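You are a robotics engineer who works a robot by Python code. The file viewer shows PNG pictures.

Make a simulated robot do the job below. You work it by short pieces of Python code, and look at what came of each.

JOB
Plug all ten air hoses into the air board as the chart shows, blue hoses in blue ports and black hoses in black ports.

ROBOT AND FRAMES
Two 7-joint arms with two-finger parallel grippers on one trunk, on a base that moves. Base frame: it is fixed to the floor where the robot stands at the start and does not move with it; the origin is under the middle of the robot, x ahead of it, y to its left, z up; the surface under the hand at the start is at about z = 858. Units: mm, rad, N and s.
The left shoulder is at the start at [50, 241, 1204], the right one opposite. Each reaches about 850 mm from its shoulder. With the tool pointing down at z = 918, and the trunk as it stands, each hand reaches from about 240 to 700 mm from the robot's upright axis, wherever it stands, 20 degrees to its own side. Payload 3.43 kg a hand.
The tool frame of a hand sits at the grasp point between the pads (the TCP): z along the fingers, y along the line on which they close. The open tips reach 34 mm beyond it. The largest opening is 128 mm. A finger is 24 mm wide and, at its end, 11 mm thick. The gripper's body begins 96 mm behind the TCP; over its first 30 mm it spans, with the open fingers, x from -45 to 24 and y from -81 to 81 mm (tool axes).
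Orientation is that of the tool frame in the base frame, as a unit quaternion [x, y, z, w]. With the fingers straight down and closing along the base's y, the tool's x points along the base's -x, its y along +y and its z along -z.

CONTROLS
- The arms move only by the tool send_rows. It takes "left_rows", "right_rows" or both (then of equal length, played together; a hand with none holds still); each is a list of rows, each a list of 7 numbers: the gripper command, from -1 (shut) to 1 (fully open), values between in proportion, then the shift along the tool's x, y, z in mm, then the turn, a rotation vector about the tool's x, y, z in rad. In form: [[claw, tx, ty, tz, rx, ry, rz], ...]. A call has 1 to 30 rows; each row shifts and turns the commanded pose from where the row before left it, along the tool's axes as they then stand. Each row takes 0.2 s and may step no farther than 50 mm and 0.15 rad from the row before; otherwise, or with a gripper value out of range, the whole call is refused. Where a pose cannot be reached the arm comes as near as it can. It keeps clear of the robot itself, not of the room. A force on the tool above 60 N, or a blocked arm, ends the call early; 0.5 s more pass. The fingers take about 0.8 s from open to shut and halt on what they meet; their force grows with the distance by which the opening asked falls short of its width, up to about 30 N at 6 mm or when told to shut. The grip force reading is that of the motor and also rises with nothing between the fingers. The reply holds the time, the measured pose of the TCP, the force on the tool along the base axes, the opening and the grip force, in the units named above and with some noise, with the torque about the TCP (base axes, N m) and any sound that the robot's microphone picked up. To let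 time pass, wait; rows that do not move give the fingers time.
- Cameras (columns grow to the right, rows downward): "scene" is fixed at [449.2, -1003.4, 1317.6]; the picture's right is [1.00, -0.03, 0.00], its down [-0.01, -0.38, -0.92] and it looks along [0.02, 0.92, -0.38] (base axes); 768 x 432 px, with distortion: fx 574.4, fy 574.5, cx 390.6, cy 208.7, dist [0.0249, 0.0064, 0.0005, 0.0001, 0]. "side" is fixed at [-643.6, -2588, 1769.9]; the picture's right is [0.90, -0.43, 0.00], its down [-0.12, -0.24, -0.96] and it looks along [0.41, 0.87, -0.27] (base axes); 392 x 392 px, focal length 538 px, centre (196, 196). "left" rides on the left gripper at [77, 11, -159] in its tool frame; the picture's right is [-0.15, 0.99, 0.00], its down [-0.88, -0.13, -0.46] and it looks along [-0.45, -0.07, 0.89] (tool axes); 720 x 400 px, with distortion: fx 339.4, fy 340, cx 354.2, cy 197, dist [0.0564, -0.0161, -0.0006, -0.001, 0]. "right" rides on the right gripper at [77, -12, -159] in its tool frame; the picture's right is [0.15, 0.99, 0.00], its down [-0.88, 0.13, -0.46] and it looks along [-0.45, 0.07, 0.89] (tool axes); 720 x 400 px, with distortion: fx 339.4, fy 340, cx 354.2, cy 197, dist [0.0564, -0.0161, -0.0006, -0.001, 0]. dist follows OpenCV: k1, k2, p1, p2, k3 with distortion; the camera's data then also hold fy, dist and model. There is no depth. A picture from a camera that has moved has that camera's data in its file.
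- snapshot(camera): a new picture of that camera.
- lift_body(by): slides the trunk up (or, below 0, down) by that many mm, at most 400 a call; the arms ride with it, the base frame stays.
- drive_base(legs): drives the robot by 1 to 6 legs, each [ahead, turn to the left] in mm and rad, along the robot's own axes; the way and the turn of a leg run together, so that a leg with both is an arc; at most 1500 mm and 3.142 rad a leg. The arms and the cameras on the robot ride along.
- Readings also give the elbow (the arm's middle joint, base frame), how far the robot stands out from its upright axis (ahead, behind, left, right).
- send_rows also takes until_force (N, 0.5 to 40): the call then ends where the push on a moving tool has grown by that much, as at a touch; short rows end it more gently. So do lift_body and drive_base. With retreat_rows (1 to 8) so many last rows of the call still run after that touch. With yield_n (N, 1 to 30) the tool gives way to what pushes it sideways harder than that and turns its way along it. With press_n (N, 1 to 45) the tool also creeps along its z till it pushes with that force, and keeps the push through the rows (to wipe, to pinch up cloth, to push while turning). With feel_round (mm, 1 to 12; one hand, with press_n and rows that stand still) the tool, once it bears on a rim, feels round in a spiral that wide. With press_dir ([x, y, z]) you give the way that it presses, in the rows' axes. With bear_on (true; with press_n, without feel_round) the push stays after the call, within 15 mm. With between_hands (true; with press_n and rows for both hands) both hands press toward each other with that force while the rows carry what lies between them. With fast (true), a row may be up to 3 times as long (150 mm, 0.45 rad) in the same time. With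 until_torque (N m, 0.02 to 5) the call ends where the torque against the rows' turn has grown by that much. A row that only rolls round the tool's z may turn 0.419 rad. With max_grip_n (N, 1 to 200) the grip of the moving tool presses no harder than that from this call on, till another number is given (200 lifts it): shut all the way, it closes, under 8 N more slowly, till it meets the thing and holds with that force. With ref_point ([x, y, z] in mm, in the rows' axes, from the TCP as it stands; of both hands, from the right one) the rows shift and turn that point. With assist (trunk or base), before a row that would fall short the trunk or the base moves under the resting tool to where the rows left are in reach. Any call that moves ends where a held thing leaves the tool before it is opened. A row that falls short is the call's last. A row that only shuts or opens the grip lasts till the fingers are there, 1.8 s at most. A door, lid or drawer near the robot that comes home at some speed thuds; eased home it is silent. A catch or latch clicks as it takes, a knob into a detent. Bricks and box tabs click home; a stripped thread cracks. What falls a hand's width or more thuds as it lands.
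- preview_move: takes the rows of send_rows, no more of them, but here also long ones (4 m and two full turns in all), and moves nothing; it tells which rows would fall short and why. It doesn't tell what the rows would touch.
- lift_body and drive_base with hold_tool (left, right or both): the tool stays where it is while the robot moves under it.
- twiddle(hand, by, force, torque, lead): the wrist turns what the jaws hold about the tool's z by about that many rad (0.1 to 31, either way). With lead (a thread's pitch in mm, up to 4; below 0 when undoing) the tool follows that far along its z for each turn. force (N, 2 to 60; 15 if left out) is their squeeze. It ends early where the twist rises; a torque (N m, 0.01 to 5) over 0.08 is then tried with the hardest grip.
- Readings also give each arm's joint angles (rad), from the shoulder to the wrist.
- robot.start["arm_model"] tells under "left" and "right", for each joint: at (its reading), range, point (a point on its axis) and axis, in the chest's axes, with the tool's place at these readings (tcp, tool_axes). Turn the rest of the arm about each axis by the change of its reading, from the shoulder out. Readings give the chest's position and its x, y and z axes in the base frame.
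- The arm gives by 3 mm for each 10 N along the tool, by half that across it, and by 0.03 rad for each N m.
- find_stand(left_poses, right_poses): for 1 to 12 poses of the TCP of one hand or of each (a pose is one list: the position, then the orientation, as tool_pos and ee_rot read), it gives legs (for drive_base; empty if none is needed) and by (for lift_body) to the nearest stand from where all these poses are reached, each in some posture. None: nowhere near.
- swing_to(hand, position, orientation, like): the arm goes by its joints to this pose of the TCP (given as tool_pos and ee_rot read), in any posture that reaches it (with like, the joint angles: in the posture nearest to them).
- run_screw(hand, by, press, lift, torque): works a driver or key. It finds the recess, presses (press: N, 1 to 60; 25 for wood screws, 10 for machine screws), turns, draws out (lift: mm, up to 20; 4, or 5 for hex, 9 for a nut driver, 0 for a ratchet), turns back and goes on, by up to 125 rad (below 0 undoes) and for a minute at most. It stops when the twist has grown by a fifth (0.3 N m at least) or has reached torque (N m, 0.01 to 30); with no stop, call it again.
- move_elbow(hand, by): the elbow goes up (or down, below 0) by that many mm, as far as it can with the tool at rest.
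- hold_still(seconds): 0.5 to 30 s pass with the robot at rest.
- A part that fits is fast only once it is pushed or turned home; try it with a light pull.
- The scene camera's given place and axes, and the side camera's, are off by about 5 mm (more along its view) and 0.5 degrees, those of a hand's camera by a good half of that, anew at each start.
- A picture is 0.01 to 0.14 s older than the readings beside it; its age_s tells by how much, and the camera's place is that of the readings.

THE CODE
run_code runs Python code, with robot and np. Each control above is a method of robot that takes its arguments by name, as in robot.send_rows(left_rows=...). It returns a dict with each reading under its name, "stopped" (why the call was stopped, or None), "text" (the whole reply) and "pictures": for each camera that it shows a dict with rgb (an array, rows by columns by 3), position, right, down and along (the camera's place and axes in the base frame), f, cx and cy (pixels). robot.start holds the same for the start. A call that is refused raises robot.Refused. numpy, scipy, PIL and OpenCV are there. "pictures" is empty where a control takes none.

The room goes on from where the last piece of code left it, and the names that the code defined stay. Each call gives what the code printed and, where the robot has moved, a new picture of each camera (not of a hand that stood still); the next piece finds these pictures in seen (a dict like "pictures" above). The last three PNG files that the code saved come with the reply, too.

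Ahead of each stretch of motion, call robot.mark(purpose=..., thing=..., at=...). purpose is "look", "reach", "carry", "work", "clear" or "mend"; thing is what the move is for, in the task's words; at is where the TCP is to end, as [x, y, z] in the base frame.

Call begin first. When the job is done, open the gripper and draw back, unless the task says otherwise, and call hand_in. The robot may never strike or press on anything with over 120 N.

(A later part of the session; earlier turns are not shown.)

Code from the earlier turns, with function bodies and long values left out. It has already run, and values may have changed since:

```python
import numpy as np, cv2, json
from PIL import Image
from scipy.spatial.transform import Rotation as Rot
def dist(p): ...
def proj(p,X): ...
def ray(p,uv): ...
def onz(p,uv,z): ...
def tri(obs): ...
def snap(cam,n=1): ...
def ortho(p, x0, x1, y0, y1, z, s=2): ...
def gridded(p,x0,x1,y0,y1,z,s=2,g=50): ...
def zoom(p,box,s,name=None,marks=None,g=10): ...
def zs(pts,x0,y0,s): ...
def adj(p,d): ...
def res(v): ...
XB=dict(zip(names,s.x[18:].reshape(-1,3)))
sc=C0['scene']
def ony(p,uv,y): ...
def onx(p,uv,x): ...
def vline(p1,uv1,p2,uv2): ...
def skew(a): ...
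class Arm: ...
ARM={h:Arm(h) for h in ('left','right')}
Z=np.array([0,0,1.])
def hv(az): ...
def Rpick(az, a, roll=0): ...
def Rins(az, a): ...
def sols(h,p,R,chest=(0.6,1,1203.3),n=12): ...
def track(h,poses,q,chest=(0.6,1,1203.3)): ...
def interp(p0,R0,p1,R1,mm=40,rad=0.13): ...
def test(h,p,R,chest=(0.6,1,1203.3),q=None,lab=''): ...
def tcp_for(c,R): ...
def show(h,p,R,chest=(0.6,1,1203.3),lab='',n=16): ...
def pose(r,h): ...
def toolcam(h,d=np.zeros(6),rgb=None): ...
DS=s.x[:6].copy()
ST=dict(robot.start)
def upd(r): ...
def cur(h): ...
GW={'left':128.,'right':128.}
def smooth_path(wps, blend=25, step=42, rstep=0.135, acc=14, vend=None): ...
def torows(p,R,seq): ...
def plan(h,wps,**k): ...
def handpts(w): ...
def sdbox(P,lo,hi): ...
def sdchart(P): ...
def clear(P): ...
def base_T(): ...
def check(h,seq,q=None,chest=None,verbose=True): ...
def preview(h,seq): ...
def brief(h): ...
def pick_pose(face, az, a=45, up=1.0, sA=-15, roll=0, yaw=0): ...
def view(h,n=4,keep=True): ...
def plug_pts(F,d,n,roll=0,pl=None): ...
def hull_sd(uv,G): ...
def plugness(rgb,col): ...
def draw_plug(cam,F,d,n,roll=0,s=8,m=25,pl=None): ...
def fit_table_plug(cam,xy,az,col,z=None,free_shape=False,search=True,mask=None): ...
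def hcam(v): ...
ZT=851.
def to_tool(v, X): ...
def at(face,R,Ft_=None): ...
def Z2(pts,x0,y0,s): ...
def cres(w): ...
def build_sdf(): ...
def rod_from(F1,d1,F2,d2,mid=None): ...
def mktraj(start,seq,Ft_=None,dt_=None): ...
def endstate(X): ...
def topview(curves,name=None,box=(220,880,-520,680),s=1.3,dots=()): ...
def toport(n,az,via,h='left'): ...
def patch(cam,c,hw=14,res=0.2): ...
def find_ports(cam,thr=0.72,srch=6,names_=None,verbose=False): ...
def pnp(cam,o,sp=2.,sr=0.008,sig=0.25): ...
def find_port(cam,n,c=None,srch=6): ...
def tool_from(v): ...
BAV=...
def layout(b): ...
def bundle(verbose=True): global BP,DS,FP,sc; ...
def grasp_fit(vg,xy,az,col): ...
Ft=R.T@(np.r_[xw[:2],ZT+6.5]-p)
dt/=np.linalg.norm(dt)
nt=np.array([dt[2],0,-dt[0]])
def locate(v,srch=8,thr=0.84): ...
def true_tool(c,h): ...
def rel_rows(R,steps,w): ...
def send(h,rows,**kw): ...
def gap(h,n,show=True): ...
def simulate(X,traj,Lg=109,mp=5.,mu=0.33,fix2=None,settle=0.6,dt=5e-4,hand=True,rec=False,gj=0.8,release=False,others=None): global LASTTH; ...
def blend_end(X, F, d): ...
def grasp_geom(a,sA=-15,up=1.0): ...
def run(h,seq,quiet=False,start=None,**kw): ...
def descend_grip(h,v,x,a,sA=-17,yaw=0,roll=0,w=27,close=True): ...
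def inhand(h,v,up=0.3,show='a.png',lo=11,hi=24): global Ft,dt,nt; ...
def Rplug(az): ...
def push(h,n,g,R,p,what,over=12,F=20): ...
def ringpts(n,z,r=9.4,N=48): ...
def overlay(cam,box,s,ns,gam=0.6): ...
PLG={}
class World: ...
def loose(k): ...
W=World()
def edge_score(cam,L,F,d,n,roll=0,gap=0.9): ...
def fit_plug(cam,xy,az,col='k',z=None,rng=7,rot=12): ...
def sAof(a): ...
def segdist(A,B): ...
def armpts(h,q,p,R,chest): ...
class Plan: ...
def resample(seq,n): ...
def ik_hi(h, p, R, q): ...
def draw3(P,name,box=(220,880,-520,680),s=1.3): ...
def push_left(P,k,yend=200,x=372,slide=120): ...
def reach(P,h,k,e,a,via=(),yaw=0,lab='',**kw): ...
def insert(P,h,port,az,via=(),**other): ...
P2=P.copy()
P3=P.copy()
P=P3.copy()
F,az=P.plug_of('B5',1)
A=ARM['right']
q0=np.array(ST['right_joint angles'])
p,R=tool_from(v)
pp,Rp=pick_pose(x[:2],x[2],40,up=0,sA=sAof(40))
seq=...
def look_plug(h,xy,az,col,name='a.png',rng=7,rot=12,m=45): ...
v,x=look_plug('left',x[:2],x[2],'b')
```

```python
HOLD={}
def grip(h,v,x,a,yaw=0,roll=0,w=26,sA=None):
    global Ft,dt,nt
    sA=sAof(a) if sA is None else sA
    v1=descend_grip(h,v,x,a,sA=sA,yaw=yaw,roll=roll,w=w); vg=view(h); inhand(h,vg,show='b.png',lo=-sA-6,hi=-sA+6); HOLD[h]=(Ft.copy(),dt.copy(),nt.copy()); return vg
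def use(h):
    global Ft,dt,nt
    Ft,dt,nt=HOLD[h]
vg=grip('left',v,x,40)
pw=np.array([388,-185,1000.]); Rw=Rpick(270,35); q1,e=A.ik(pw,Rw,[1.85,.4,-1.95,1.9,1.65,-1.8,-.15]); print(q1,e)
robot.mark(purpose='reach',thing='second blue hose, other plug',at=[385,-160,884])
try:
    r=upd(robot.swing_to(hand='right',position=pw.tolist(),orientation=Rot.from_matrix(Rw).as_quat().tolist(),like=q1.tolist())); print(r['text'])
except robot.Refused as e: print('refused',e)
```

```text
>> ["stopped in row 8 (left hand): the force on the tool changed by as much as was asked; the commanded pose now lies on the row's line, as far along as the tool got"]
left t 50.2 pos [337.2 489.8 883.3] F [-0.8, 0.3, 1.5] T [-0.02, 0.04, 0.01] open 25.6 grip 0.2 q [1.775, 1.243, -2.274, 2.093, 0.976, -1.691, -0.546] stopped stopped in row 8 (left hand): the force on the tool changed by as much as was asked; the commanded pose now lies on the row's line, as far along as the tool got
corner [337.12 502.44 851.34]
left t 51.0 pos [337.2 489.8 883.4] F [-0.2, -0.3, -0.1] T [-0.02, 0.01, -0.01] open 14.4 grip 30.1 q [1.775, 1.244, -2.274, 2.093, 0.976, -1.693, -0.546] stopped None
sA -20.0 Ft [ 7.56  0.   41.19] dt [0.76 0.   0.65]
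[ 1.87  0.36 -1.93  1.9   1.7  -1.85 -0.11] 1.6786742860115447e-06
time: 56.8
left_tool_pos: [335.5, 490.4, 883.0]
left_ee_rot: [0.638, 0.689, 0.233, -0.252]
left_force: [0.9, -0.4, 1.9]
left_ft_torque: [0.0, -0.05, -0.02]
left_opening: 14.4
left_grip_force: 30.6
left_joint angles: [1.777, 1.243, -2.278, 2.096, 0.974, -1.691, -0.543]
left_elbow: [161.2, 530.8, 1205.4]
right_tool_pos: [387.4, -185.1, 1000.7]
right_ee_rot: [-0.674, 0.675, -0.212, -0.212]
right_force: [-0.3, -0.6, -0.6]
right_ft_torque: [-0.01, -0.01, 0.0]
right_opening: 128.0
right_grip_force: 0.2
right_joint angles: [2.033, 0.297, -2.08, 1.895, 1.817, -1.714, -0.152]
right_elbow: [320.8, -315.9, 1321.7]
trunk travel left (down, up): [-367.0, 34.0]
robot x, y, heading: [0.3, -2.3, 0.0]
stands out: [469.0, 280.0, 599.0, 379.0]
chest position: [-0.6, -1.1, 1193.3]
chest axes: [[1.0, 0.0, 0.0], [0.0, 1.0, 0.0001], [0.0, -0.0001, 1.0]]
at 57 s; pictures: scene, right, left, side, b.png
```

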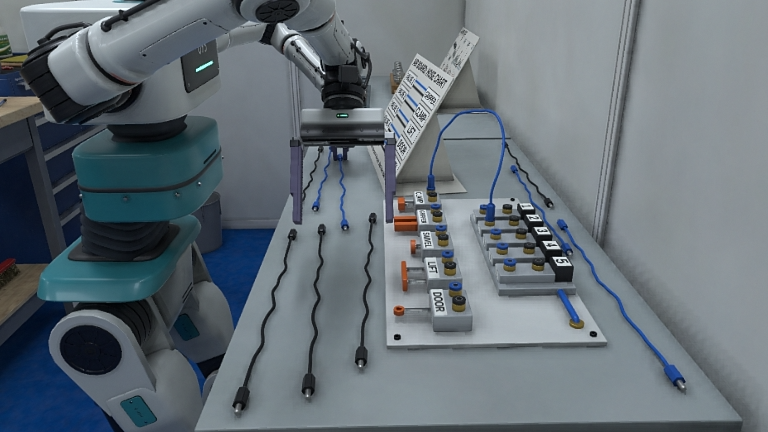

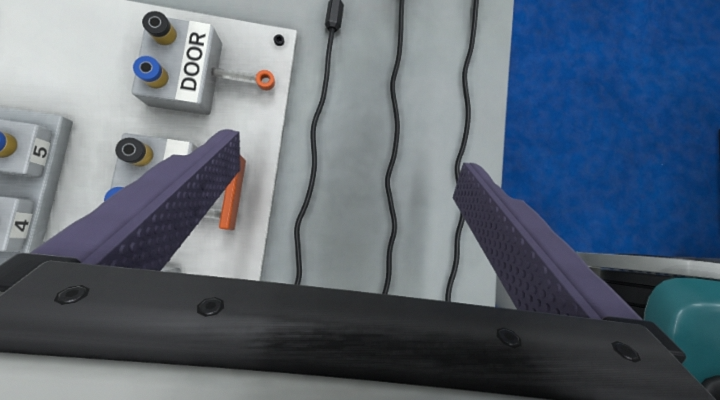

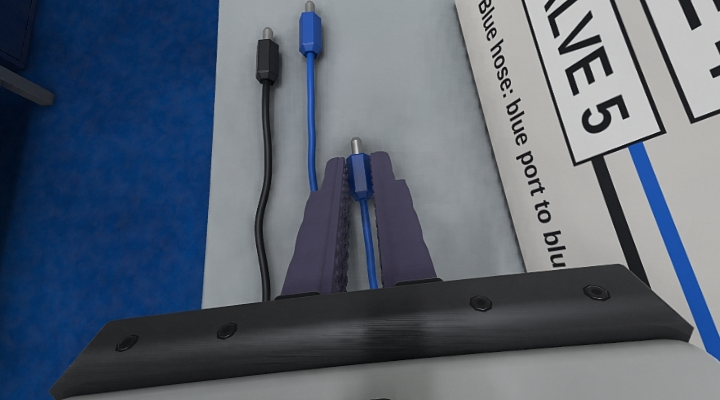

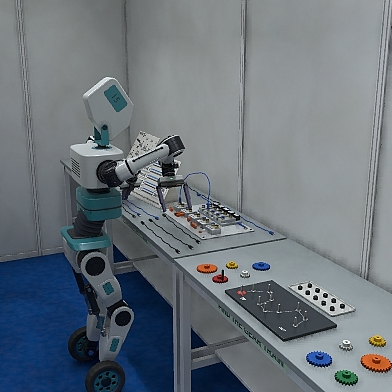

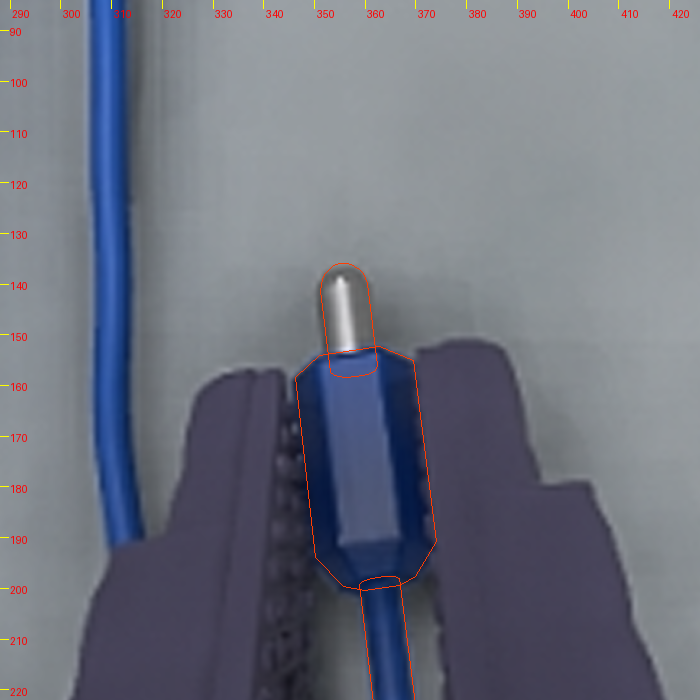

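```python
vr=view('right'); c,o,de=locate(vr); print(o.keys(),de); BAV.append((vr,o)); bundle()
def fresh(h):
    v=snap(h,1); v['h']=h; return tool_from(v)
def realplan():
    P=Plan(W)
    for h in ARM: P.H[h]=(*fresh(h),GW[h])
    for k in W.end:
        for e in (0,1):
            en=W.end[k][e]
            if isinstance(en,tuple): P.hold[en[0]]=(k,e,np.degrees(np.arctan2(en[2][2],en[2][0])),en[1])
    P.H0=dict(P.H); P.seqs=[]; return P
def held(h,k,e): W.end[k][e]=(h,HOLD[h][0],HOLD[h][1]); W.Th[k]=0
def rows_of(P):
    hs=set(h for s_ in P.seqs for h in s_); full={h:[] for h in hs}
    for s_ in P.seqs:
        n=len(next(iter(s_.values())))
        for h in hs: full[h]+=s_.get(h,[full[h][-1] if full[h] else P.H0[h]]*n)
    return full,{h+'_rows':torows(*P.H0[h][:2],full[h]) for h in hs}
def prev(P):
    full,rows=rows_of(P); r=robot.preview_move(**{k:v[:30] for k,v in rows.items()}); print('preview:',r['text']); return r['text'].startswith('every row')
def exe(P,**kw):
    global W
    full,rows=rows_of(P); n=len(next(iter(rows.values()))); assert prev(P) or kw.pop('force',False),'not in reach'
    kw.pop('force',None)
    for i in range(0,n,30):
        r=upd(robot.send_rows(**{k:v[i:i+30] for k,v in rows.items()},**kw))
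        for h in full: GW[h]=full[h][min(i+29,n-1)][2]
        known=('time','left_','right_','trunk travel','robot x','stands out','chest ','left joints allow','right joints allow')
        extra=[l for l in r['text'].split('\n') if not l.startswith(known)]
        if extra: print('  >>',extra)
        if r['stopped']: break
    for h in full: brief(h); p,R=cur(h); print('   off target',p-full[h][-1][0],np.degrees(Rot.from_matrix(R@full[h][-1][1].T).as_rotvec()))
    print('chest',ST['chest position'])
    if not r['stopped']: W=P.W
    return r
held('left','B2',0)
P=realplan(); F0=P.H['left'][0]+P.H['left'][1]@HOLD['left'][0]; az=95
P.go('push',left=[P.tilt('left',F0+Z*8-hv(az)*10,az,0),P.tilt('left',F0+Z*12-hv(az)*120,az,0),P.tilt('left',(362,300,890),az,45),P.up('left',(372,200,920),az+5)],right=[(P.H['right'][0]+[0,5,-10],Rpick(270,40),30)])
robot.mark(purpose='carry',thing='second blue hose, first plug',at=P.H['left'][0].tolist())
r=exe(P)
F,az=P.plug_of('B2',1); vr,x=look_plug('right',F,az,'b',rng=14,m=70)
```

```text
dict_keys(['DOb', 'DOk', 'LIk']) (array([-0.75,  0.64, -0.64, -0.  , -0.  , -0.  ]), {'DOb': np.float64(0.05), 'DOk': np.float64(0.04), 'LIk': np.float64(0.02)})
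cost 32.062882794942205 221
board [552.59 -88.14 903.07  -0.    57.96  95.02 139.92 103.85  37.95  -0.01  -0.09 -86.96 183.29 254.6  -42.05] yaw deg -0.00538821891921509 
 sig [0.55 0.46 0.9  0.   0.11 0.21 0.31 0.18 0.1  0.16 0.08 0.28 0.55 0.49 0.29]
fp [11.77 32.83  0.68]
left [-2.62 -3.06 -6.31] [-0.06 -0.3  -0.01]
right [2.24 0.2  4.93] [ 0.07 -0.03  0.26]
sig mounts [0.38 0.52 0.77] [0.44 0.56 0.76]
views [[-0.02  0.02 -0.15 -0.02 -0.08 -0.04]
 [ 0.26  0.06 -0.43 -0.    0.06  0.07]
 [-1.22 -0.6   0.17  0.07 -0.04  0.04]
 [-0.09  0.35  0.27 -0.04 -0.02  0.01]
 [-0.4   0.28 -0.2  -0.02 -0.07 -0.05]]
[push] 18 rows left: err 0.000 marg 0.13 q [ 1.65  1.51 -1.96  2.09  2.27 -0.82 -1.26] right: err 0.000 marg 0.20 q [ 1.97  0.22 -2.08  1.85  1.79 -1.78 -0.11] arms 203 {}
   B2: moved 330 hand 0 tens 0 free- (array([ 387., -187.,  859.]), -90, 4)
preview: every row is in reach
right t 60.9 pos [ 388.5 -179.6  990.6] F [0.3, 0.3, -0.6] T [0.01, -0.01, 0.01] open 30.2 grip 0.1 q [1.969, 0.195, -2.128, 1.836, 1.794, -1.735, -0.108] stopped None
   off target [0.81 1.91 0.42] [-0.2   0.1  -0.21]
left t 60.9 pos [368.6 228.3 952.2] F [0.2, -0.3, -0.2] T [0.02, -0.01, 0.01] open 14.4 grip 29.9 q [1.438, 1.506, -1.796, 2.072, 2.272, -0.787, -1.297] stopped None
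   off target [ 1.22  2.11 -0.15] [-0.33 -0.21  0.2 ]
chest [0.7, -0.7, 1208.0]
plug [ 380.24 -185.74  264.41] score 0.75
at 61 s; pictures: scene, right, left, side, a.png
```

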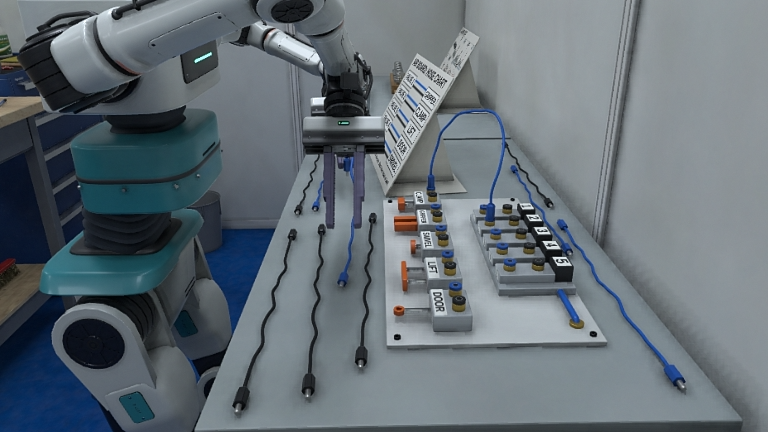

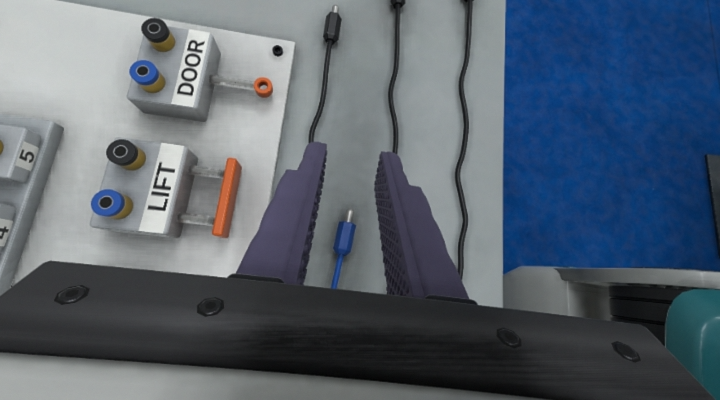

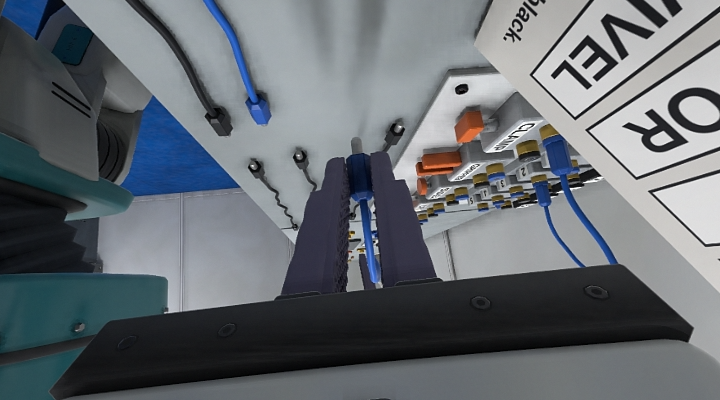

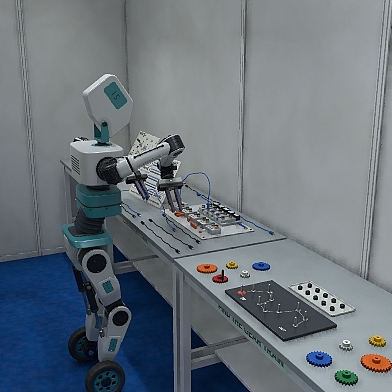

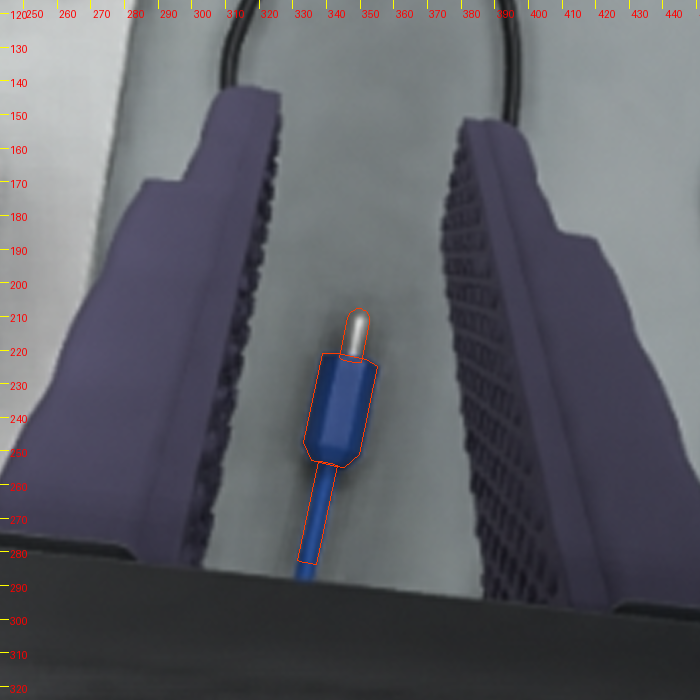

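```python
def setfree(k,e,x):
    X=W.X[k] if e else W.X[k][::-1]; X=blend_end(X,np.r_[x[:2],857.5],hv(x[2])); W.X[k]=X if e else X[::-1].copy()
def prego(P,h,x,a,via=(),yaw=0,roll=0,up=20,w=27,**other):
    pp,Rp=pick_pose(x[:2],x[2],a,up=0,sA=sAof(a),yaw=yaw,roll=roll); P.go('pre',**{h:list(via)+[(pp+Z*up,Rp,w)]},**other); return pp
setfree('B2',1,x)
P=realplan(); pp=prego(P,'right',x,45)
robot.mark(purpose='reach',thing='second blue hose, other plug',at=pp.tolist())
r=exe(P)
v,x=look_plug('right',x[:2],x[2],'b',rng=3.5,rot=0)
vg=grip('right',v,x,45)
```

```text
[pre] 5 rows right: err 0.000 marg 0.20 q [ 1.66  0.05 -2.13  1.6   1.68 -1.8   0.02] arms 171 {}
   B2: moved 3 hand 0 tens 0 free- (array([ 381., -188.,  859.]), -93, 4)
preview: every row is in reach
right t 62.4 pos [ 384.5 -152.2  907. ] F [0.3, -0.2, -0.5] T [0.02, 0.02, 0.0] open 27.0 grip 0.1 q [1.751, 0.0, -2.222, 1.604, 1.772, -1.703, 0.0] stopped None
   off target [0.99 0.18 4.36] [ 0.4  -0.11  0.28]
chest [0.1, -0.9, 1207.4]
plug [ 380.26 -183.7   264.56] score 0.71
  >> ["stopped in row 7 (right hand): the force on the tool changed by as much as was asked; the commanded pose now lies on the row's line, as far along as the tool got"]
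right t 64.4 pos [ 383.8 -150.5  882.8] F [-0.1, -0.6, 0.1] T [0.0, 0.0, 0.0] open 25.9 grip 0.0 q [1.695, -0.023, -2.244, 1.562, 1.74, -1.688, 0.005] stopped stopped in row 7 (right hand): the force on the tool changed by as much as was asked; the commanded pose now lies on the row's line, as far along as the tool got
corner [ 381.31 -165.23  849.9 ]
right t 65.2 pos [ 383.4 -150.1  881.7] F [-0.8, 0.0, 0.1] T [-0.02, 0.03, -0.02] open 14.6 grip 29.9 q [1.693, -0.024, -2.244, 1.56, 1.74, -1.688, 0.005] stopped None
sA -20.9 Ft [ 7.39  0.   43.41] dt [0.71 0.   0.71]
at 65 s; pictures: scene, right, side, a.png, b.png
```

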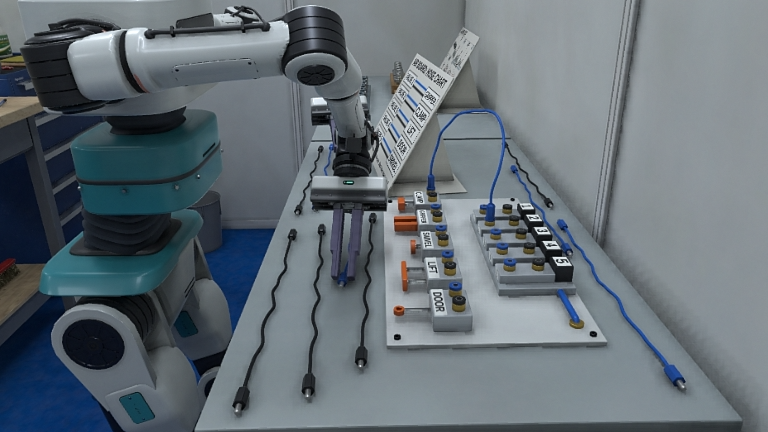

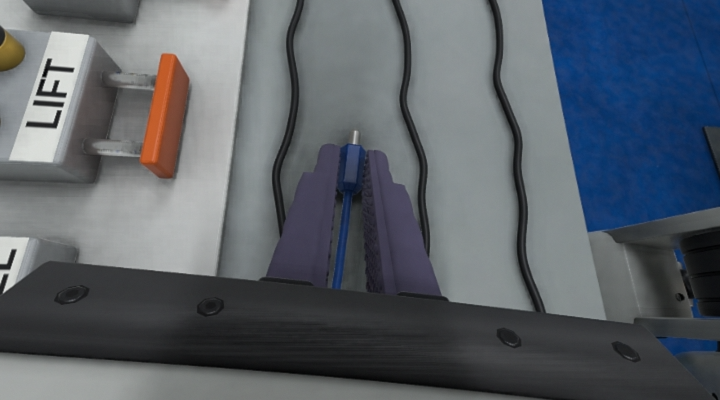

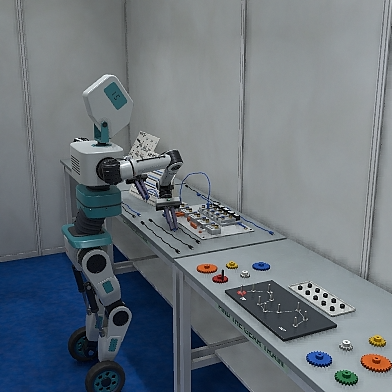

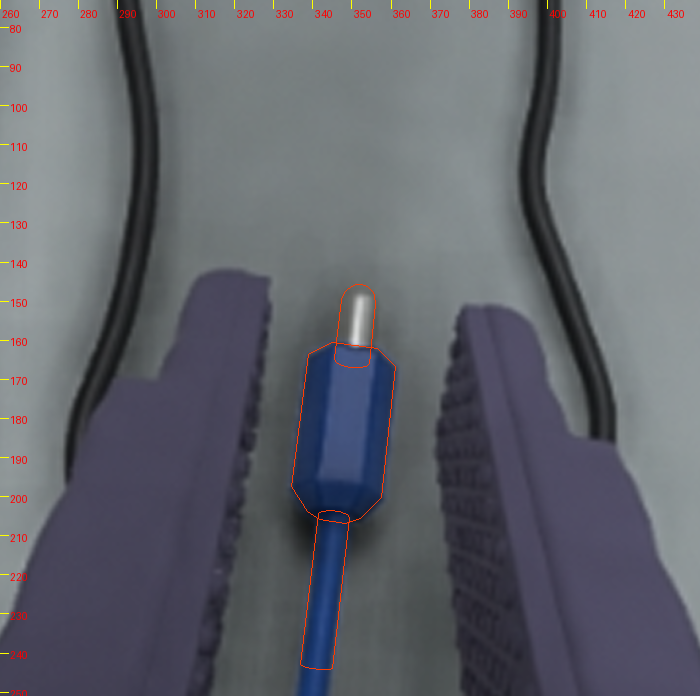

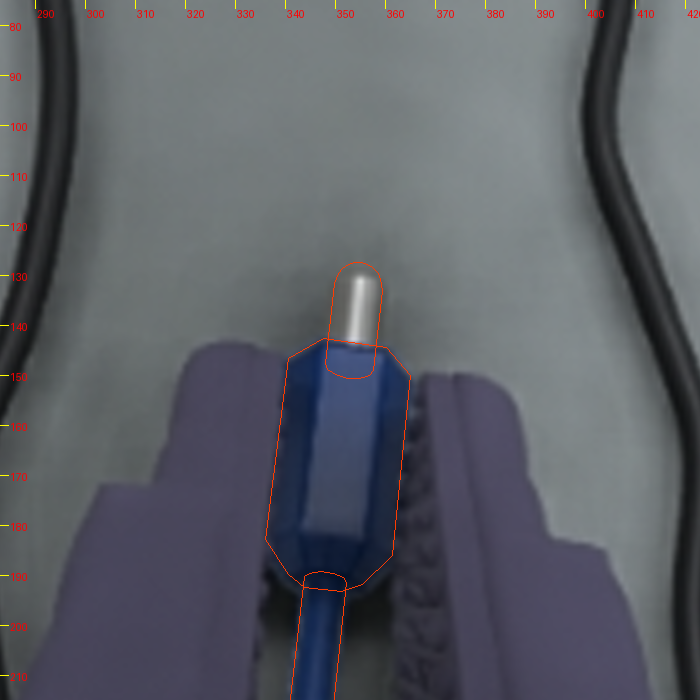

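```python
held('right','B2',1)
P=realplan(); F=P.H['right'][0]+P.H['right'][1]@HOLD['right'][0]; az=x[2]%360
P.go('to V1b',blend=40,right=[P.tilt('right',F+Z*35,az,5),P.tilt('right',F+[55,50,90],az-15,50),P.up('right',(540,-45,950),220),P.up('right',(612,2,934),215),P.up('right',XB['V1b']+Z*24,215)],left=[P.up('left',(430,150,950),125)])
robot.mark(purpose='carry',thing='second blue hose to VALVE 1 blue port',at=(P.H['right'][0]-Z*24).tolist())
r=exe(P)
def gap(h,n,show=True,other=False):
    use(h); v=view(h); c,o,de=locate(v,thr=0.78); p,R=true_tool(c,h); F=p+R@Ft
    print('face-port',F-XB[n],'axis',R@dt,'ports',list(o),None if de is None else (de[0][:3],max(de[1].values())))
    if show:
        cams=[c,adj(snap('scene',4),DS)]
        if other: v2=view('left' if h=='right' else 'right'); cams.append(locate(v2,thr=0.78)[0])
        ims=[]
        for cc,m in zip(cams,(24,14,16)):
            try:
                im=draw_plug(cc,F,R@dt,R@nt,m=m)
                ims.append(np.array(im.resize((620,620))))
            except Exception as e: print(e)
        Image.fromarray(np.hstack(ims)).save('a.png')
    v['ports']=o
    return v,c,p,R,F-XB[n]
v,c,p,R,g=gap('right','V1b',other=True)
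```

```text
[to V1b] 19 rows right: err 0.000 marg 0.30 q [ 1.66  0.34 -1.94  1.5   1.05 -0.62  0.91] left: err 0.000 marg 0.20 q [ 1.65  1.4  -1.95  2.31  1.42 -0.47 -0.05] arms 161 {}
   B2: moved 349 hand 0 tens 0 twist 139
preview: every row is in reach
right t 69.6 pos [628.   11.5 963.6] F [-0.1, 0.8, -0.5] T [0.01, -0.02, 0.02] open 14.6 grip 29.8 q [1.593, 0.368, -1.848, 1.496, 1.023, -0.67, 0.857] stopped None
   off target [ 1.21 -1.6   0.58] [-0.01 -0.31 -0.05]
left t 69.6 pos [412.7 172.  980.8] F [-0.1, 0.5, 0.3] T [-0.04, 0.02, -0.02] open 14.4 grip 29.9 q [1.497, 1.403, -1.794, 2.318, 1.391, -0.496, -0.047] stopped None
   off target [-2.05  0.22 -1.55] [ 0.21 -0.06 -0.08]
chest [-0.2, 0.5, 1208.5]
face-port [ 1.91 -0.43 25.62] axis [ 0.  0. -1.] ports ['CLk', 'GRb', 'V1b', 'V1k', 'V2k', 'V3k'] (array([0.05, 0.74, 0.27]), np.float64(0.13))
at 70 s; pictures: scene, right, left, side, a.png
```

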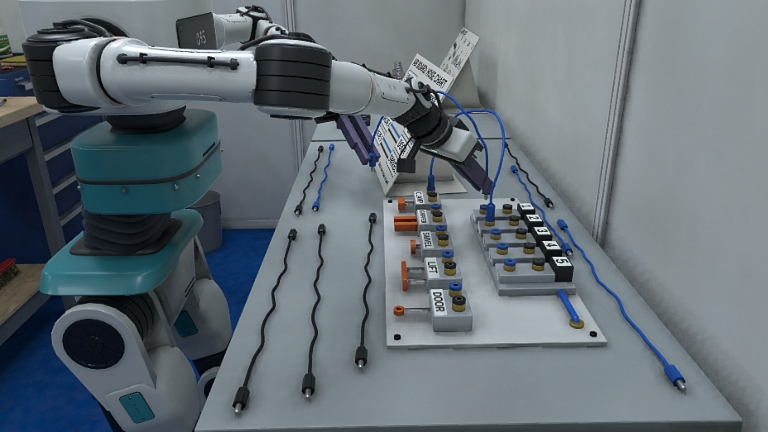

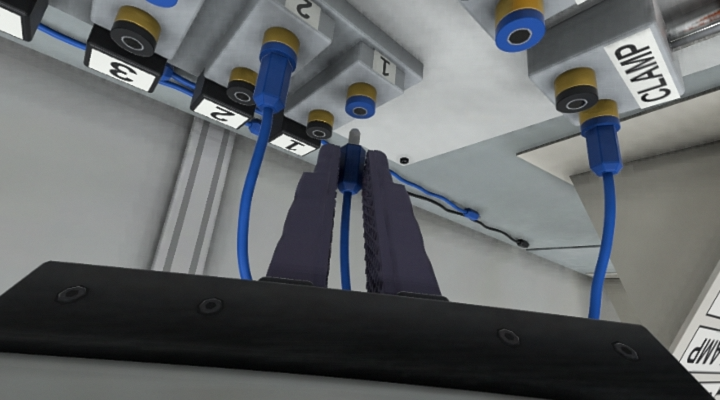

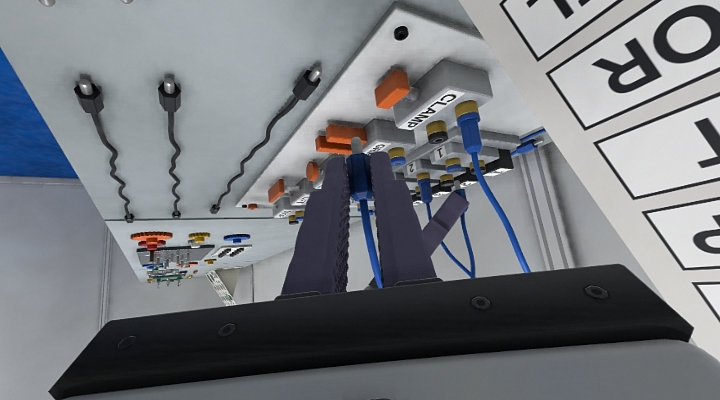

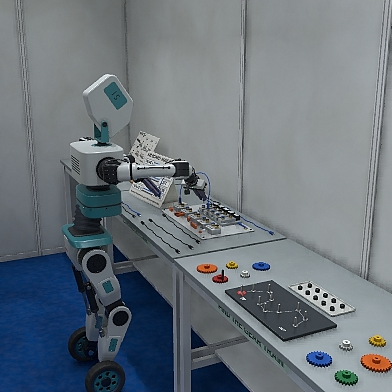

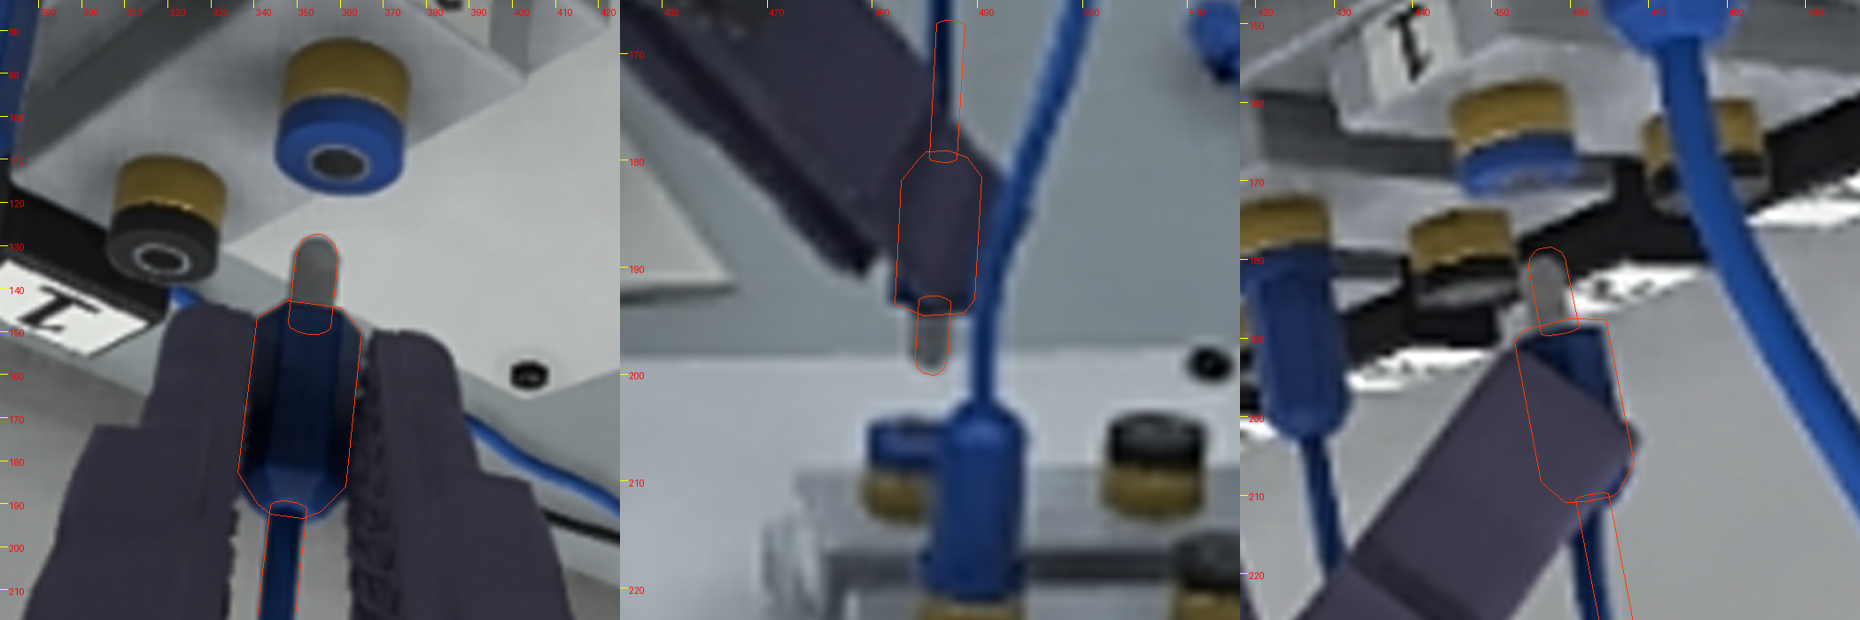

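```python
BAV.append((v,v['ports']))
def push(h,n,g,R,p,what,over=17,F=23):
    use(h); lean=R@nt; lean[2]=0
    robot.mark(purpose='work',thing=what,at=(p-g).tolist())
    free=g[2]-13; n0=max(2,int(np.ceil(free/4.8))); steps=[np.r_[-g[:2]/2*(i<2),-free/n0] for i in range(n0)]
    rest=13+1+over; n1=int(np.ceil(rest/3.6)); steps+=[-Z*rest/n1+(lean*0.3 if i>=3 else 0) for i in range(n1)]
    r=send(h,rel_rows(R,steps,0),until_force=F); return 'snap' in r['text'] or 'click' in r['text']
ok=push('right','V1b',g,R,p,'second blue hose into VALVE 1 blue port'); print(ok)
v,c,p,R,g=gap('right','V1b',other=True)
```

```text
>> ['heard: snap']
right t 72.3 pos [626.   11.9 936.6] F [-0.8, -2.3, 20.7] T [0.19, -0.36, 0.01] open 14.6 grip 29.9 q [1.539, 0.365, -1.881, 1.489, 0.885, -0.613, 0.953] stopped None
True
face-port [ 0.21  0.3  -0.83] axis [ 0.03  0.02 -1.  ] ports ['CLk', 'GRb', 'GRk', 'V2k', 'V3b', 'V3k'] (array([-0.77,  1.01,  0.02]), np.float64(0.15))
at 72 s; pictures: scene, right, side, a.png
```

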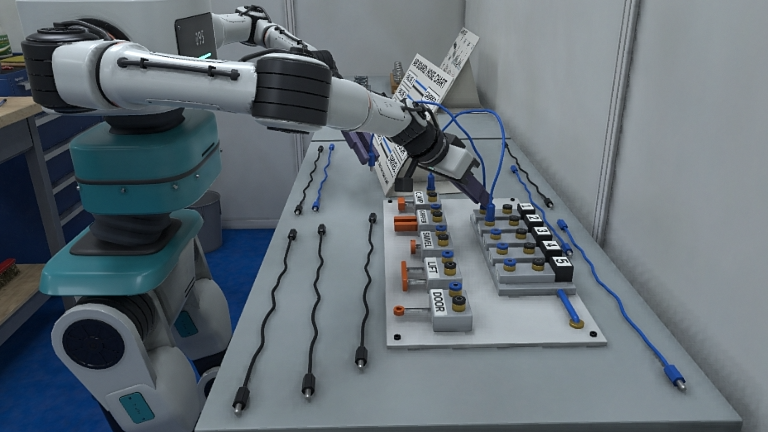

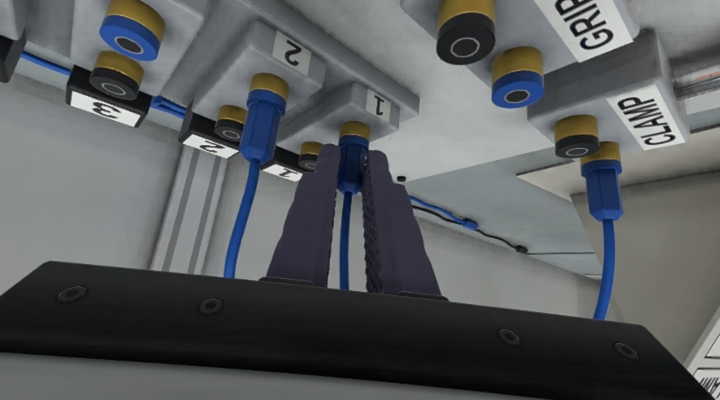

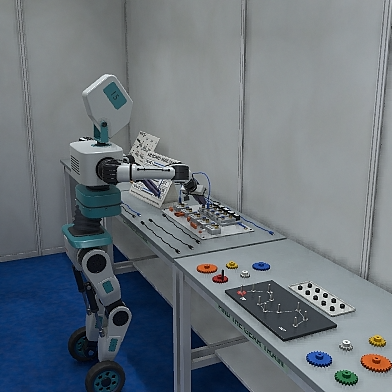

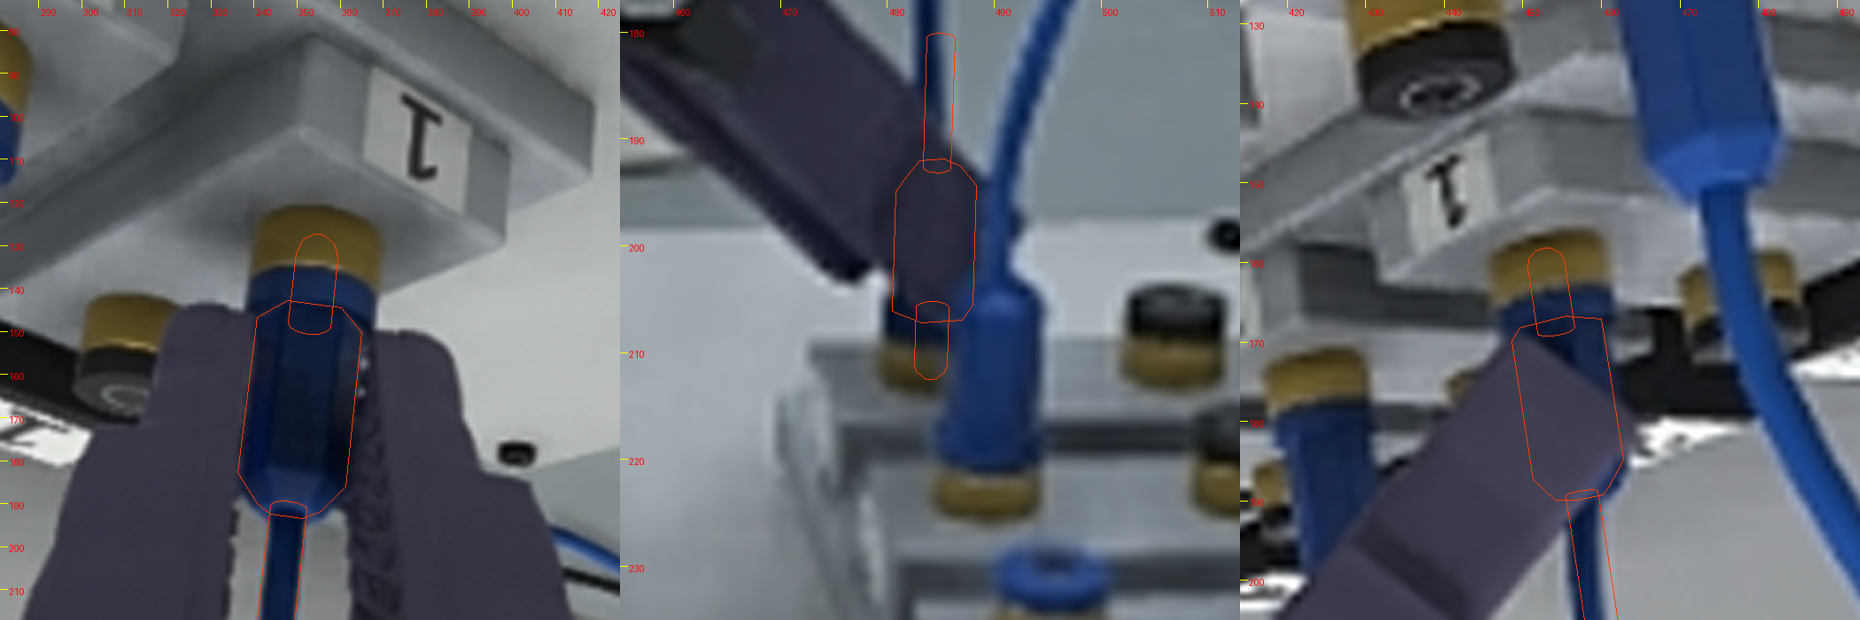

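```python
def release(h,port,what,pull=3.5,w=25):
    k,e=[(k,e) for k in W.end for e in (0,1) if isinstance(W.end[k][e],tuple) and W.end[k][e][0]==h][0]
    p,R=fresh(h); lean=R@HOLD[h][2]; lean[2]=0; Fz=ST[h+'_force'][2]; up=max(Fz,0)*0.7+pull
    robot.mark(purpose='work',thing=what+': light pull to try it',at=p.tolist())
    n=int(np.ceil(up/7)); r=send(h,rel_rows(R,[(Z*up-lean*up*0.08)/n]*n,0))
    p2,_=fresh(h); print('   pull',ST[h+'_force'][2],'rose',(p2-p)[2].round(1))
    assert ST[h+'_force'][2]<-1.2 or Fz>8,'no hold felt'
    robot.mark(purpose='clear',thing=what,at=(p-R[:,2]*70).tolist())
    r=send(h,rel_rows(R,[Z*0],w)); W.end[k][e]=port
    X=W.X[k] if e else W.X[k][::-1]; X=X.copy(); X+=np.linspace(0,1,len(X))[:,None]*(XB[port]-X[-1]); W.X[k]=X if e else X[::-1].copy()
release('right','V1b','second blue hose in VALVE 1 blue port')
P=realplan()
P.go('swap',blend=50,right=[P.back('right',60,-15),((440,-130,1010),Rins(225,50),28),((412,-390,1000),Rpick(265,0),28)],left=[P.up('left',(432,148,950),125),P.up('left',(500,70,945),150),P.up('left',XB['GRb']+Z*24,160)])
```

```text
right t 73.2 pos [626.   14.3 937.3] F [1.7, 2.6, -0.8] T [0.13, -0.12, -0.01] open 14.6 grip 30.3 q [1.559, 0.356, -1.883, 1.478, 0.958, -0.628, 0.908] stopped None
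   pull -0.8 rose 0.6
right t 74.2 pos [627.4  11.9 938. ] F [0.4, -0.3, 0.3] T [0.0, -0.01, 0.03] open 24.6 grip 0.1 q [1.56, 0.358, -1.885, 1.478, 0.963, -0.628, 0.904] stopped None
[swap] 16 rows right: err 0.000 marg 0.25 q [ 1.98  1.29 -1.96  1.88  1.68 -1.54 -0.92] left: err 0.000 marg 0.17 q [ 1.45  0.59 -1.77  2.05  0.48 -1.12  1.44] arms 156 {}
   B2: moved 170 hand 0 tens 0 twist 100
   B1: moved 13 hand 0 tens 0 twist 1
at 74 s; pictures: scene, right, side
```

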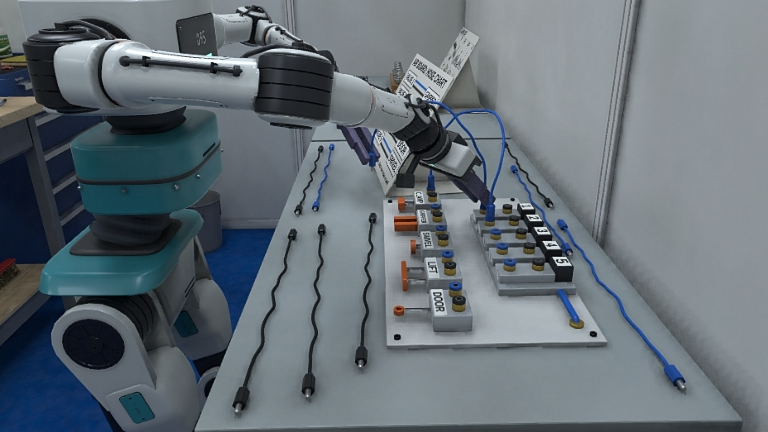

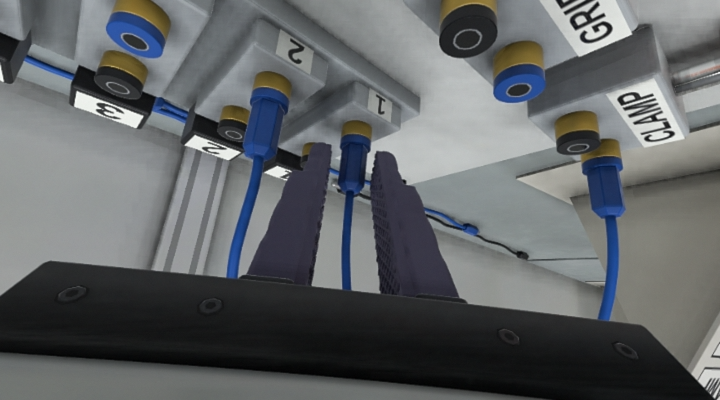

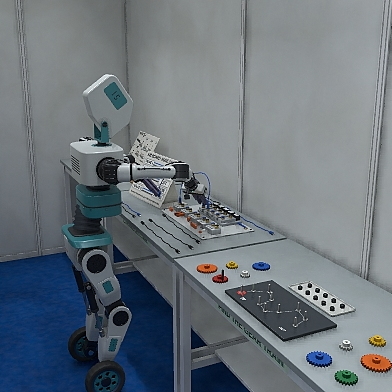

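```python
robot.mark(purpose='carry',thing='second blue hose to GRIPPER blue port',at=(P.H['left'][0]-Z*24).tolist())
r=exe(P)
v,c,p,R,g=gap('left','GRb')
```

```text
preview: every row is in reach
right t 77.9 pos [ 408.3 -391.1 1002.3] F [0.1, -0.4, -0.3] T [0.01, -0.02, -0.01] open 28.4 grip 0.1 q [2.018, 1.297, -1.993, 1.89, 1.684, -1.545, -0.913] stopped None
   off target [-3.7 -1.1  2.3] [-0.08  0.08 -0.27]
left t 77.9 pos [529.2  45.5 958.9] F [-0.3, 0.0, -1.7] T [-0.01, 0.04, -0.01] open 14.4 grip 30.4 q [1.3, 0.606, -1.607, 2.049, 0.452, -1.18, 1.314] stopped None
   off target [ 1.59  1.72 -0.52] [-0.11 -0.    0.01]
chest [-0.5, -0.7, 1208.0]
face-port [ 2.09  0.3  24.57] axis [-0. -0. -1.] ports ['CLk', 'GRk', 'LIb', 'SWb', 'SWk', 'V3b'] (array([0.23, 0.91, 1.15]), np.float64(0.1))
at 78 s; pictures: scene, right, left, side, a.png
```

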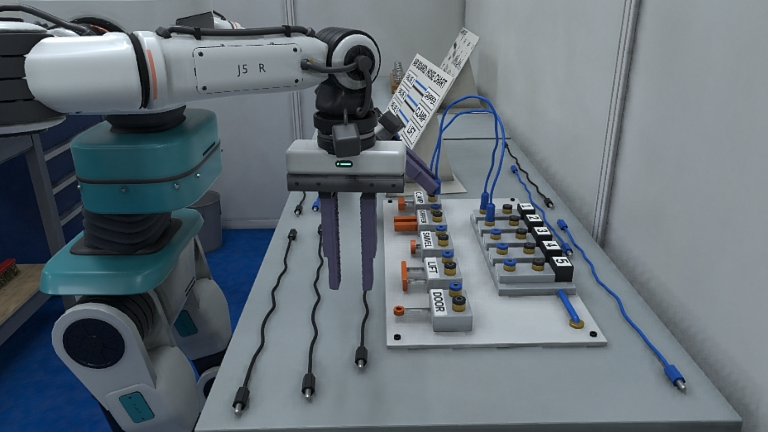

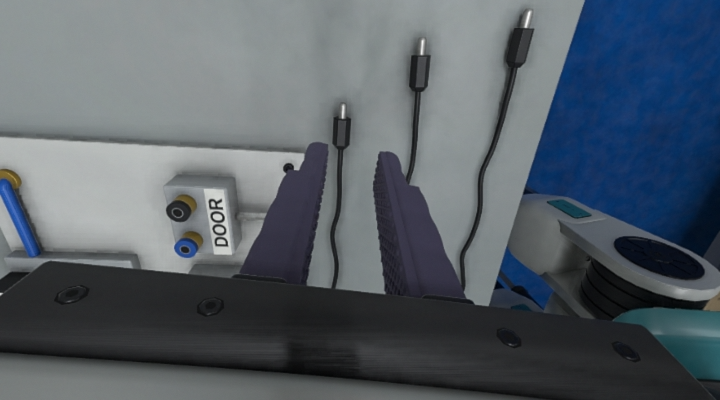

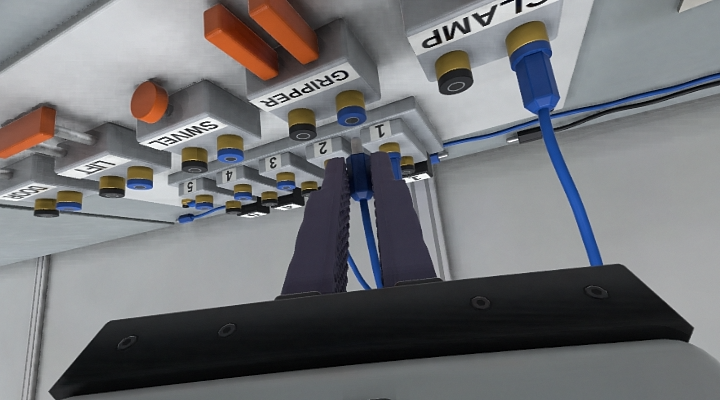

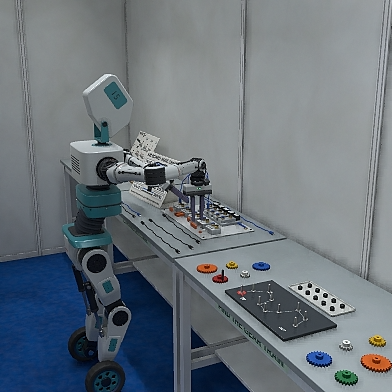

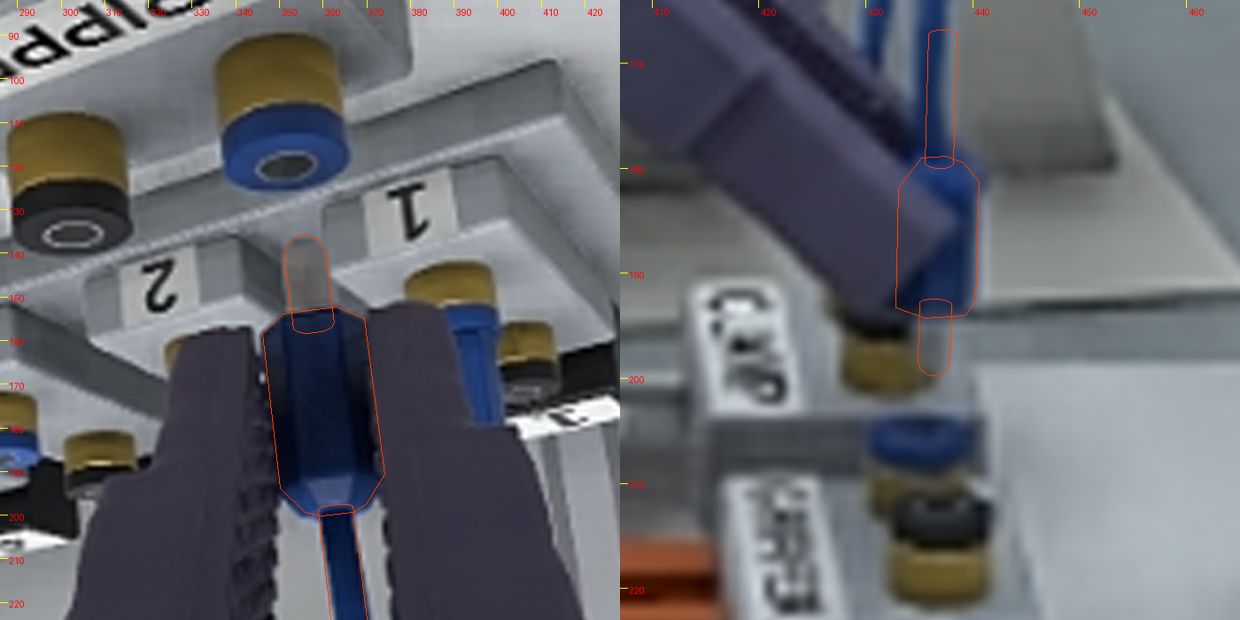

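```python
BAV.append((v,v['ports']))
ok=push('left','GRb',g,R,p,'second blue hose into GRIPPER blue port'); print(ok)
v,c,p,R,g=gap('left','GRb')
if ok: release('left','GRb','second blue hose in GRIPPER blue port',pull=5)
vr=view('right')
for nm in ('K1-','K2-','K3-'):
    x,e=fit_plug(hcam(vr),PLG[nm][:2],PLG[nm][2],'k'); print(nm,x,e); PLG[nm]=x
```

```text
>> ['heard: snap', "stopped in row 12 (left hand): the force on the tool changed by as much as was asked; the commanded pose now lies on the row's line, as far along as the tool got"]
left t 81.1 pos [526.4  45.9 933.4] F [-3.6, 1.6, 2.5] T [0.02, -0.01, 0.05] open 14.4 grip 30.1 q [1.213, 0.604, -1.625, 2.035, 0.309, -1.155, 1.351] stopped stopped in row 12 (left hand): the force on the tool changed by as much as was asked; the commanded pose now lies on the row's line, as far along as the tool got
True
face-port [ 0.74 -0.24 -0.62] axis [ 0.04 -0.01 -1.  ] ports ['CLk', 'GRk', 'V5b'] (array([-0.18,  0.71,  0.66]), np.float64(0.09))
left t 81.5 pos [526.7  43.9 934.2] F [-0.5, -0.1, -7.3] T [-0.01, 0.26, -0.03] open 14.4 grip 29.9 q [1.222, 0.604, -1.62, 2.033, 0.34, -1.157, 1.337] stopped None
   pull -7.3 rose 0.5
left t 83.2 pos [527.   44.  934.6] F [-0.2, -0.6, 0.0] T [-0.01, -0.01, 0.0] open 24.5 grip 0.0 q [1.22, 0.604, -1.618, 2.03, 0.344, -1.155, 1.333] stopped None
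K1- [ 416.82 -392.39  -91.29] 0.9052510067683066
K2- [ 355.02 -445.75  -86.45] 0.967282049536712
K3- [ 277.9  -468.27  -88.69] 0.7696985275165025
at 83 s; pictures: scene, left, side, a.png
```

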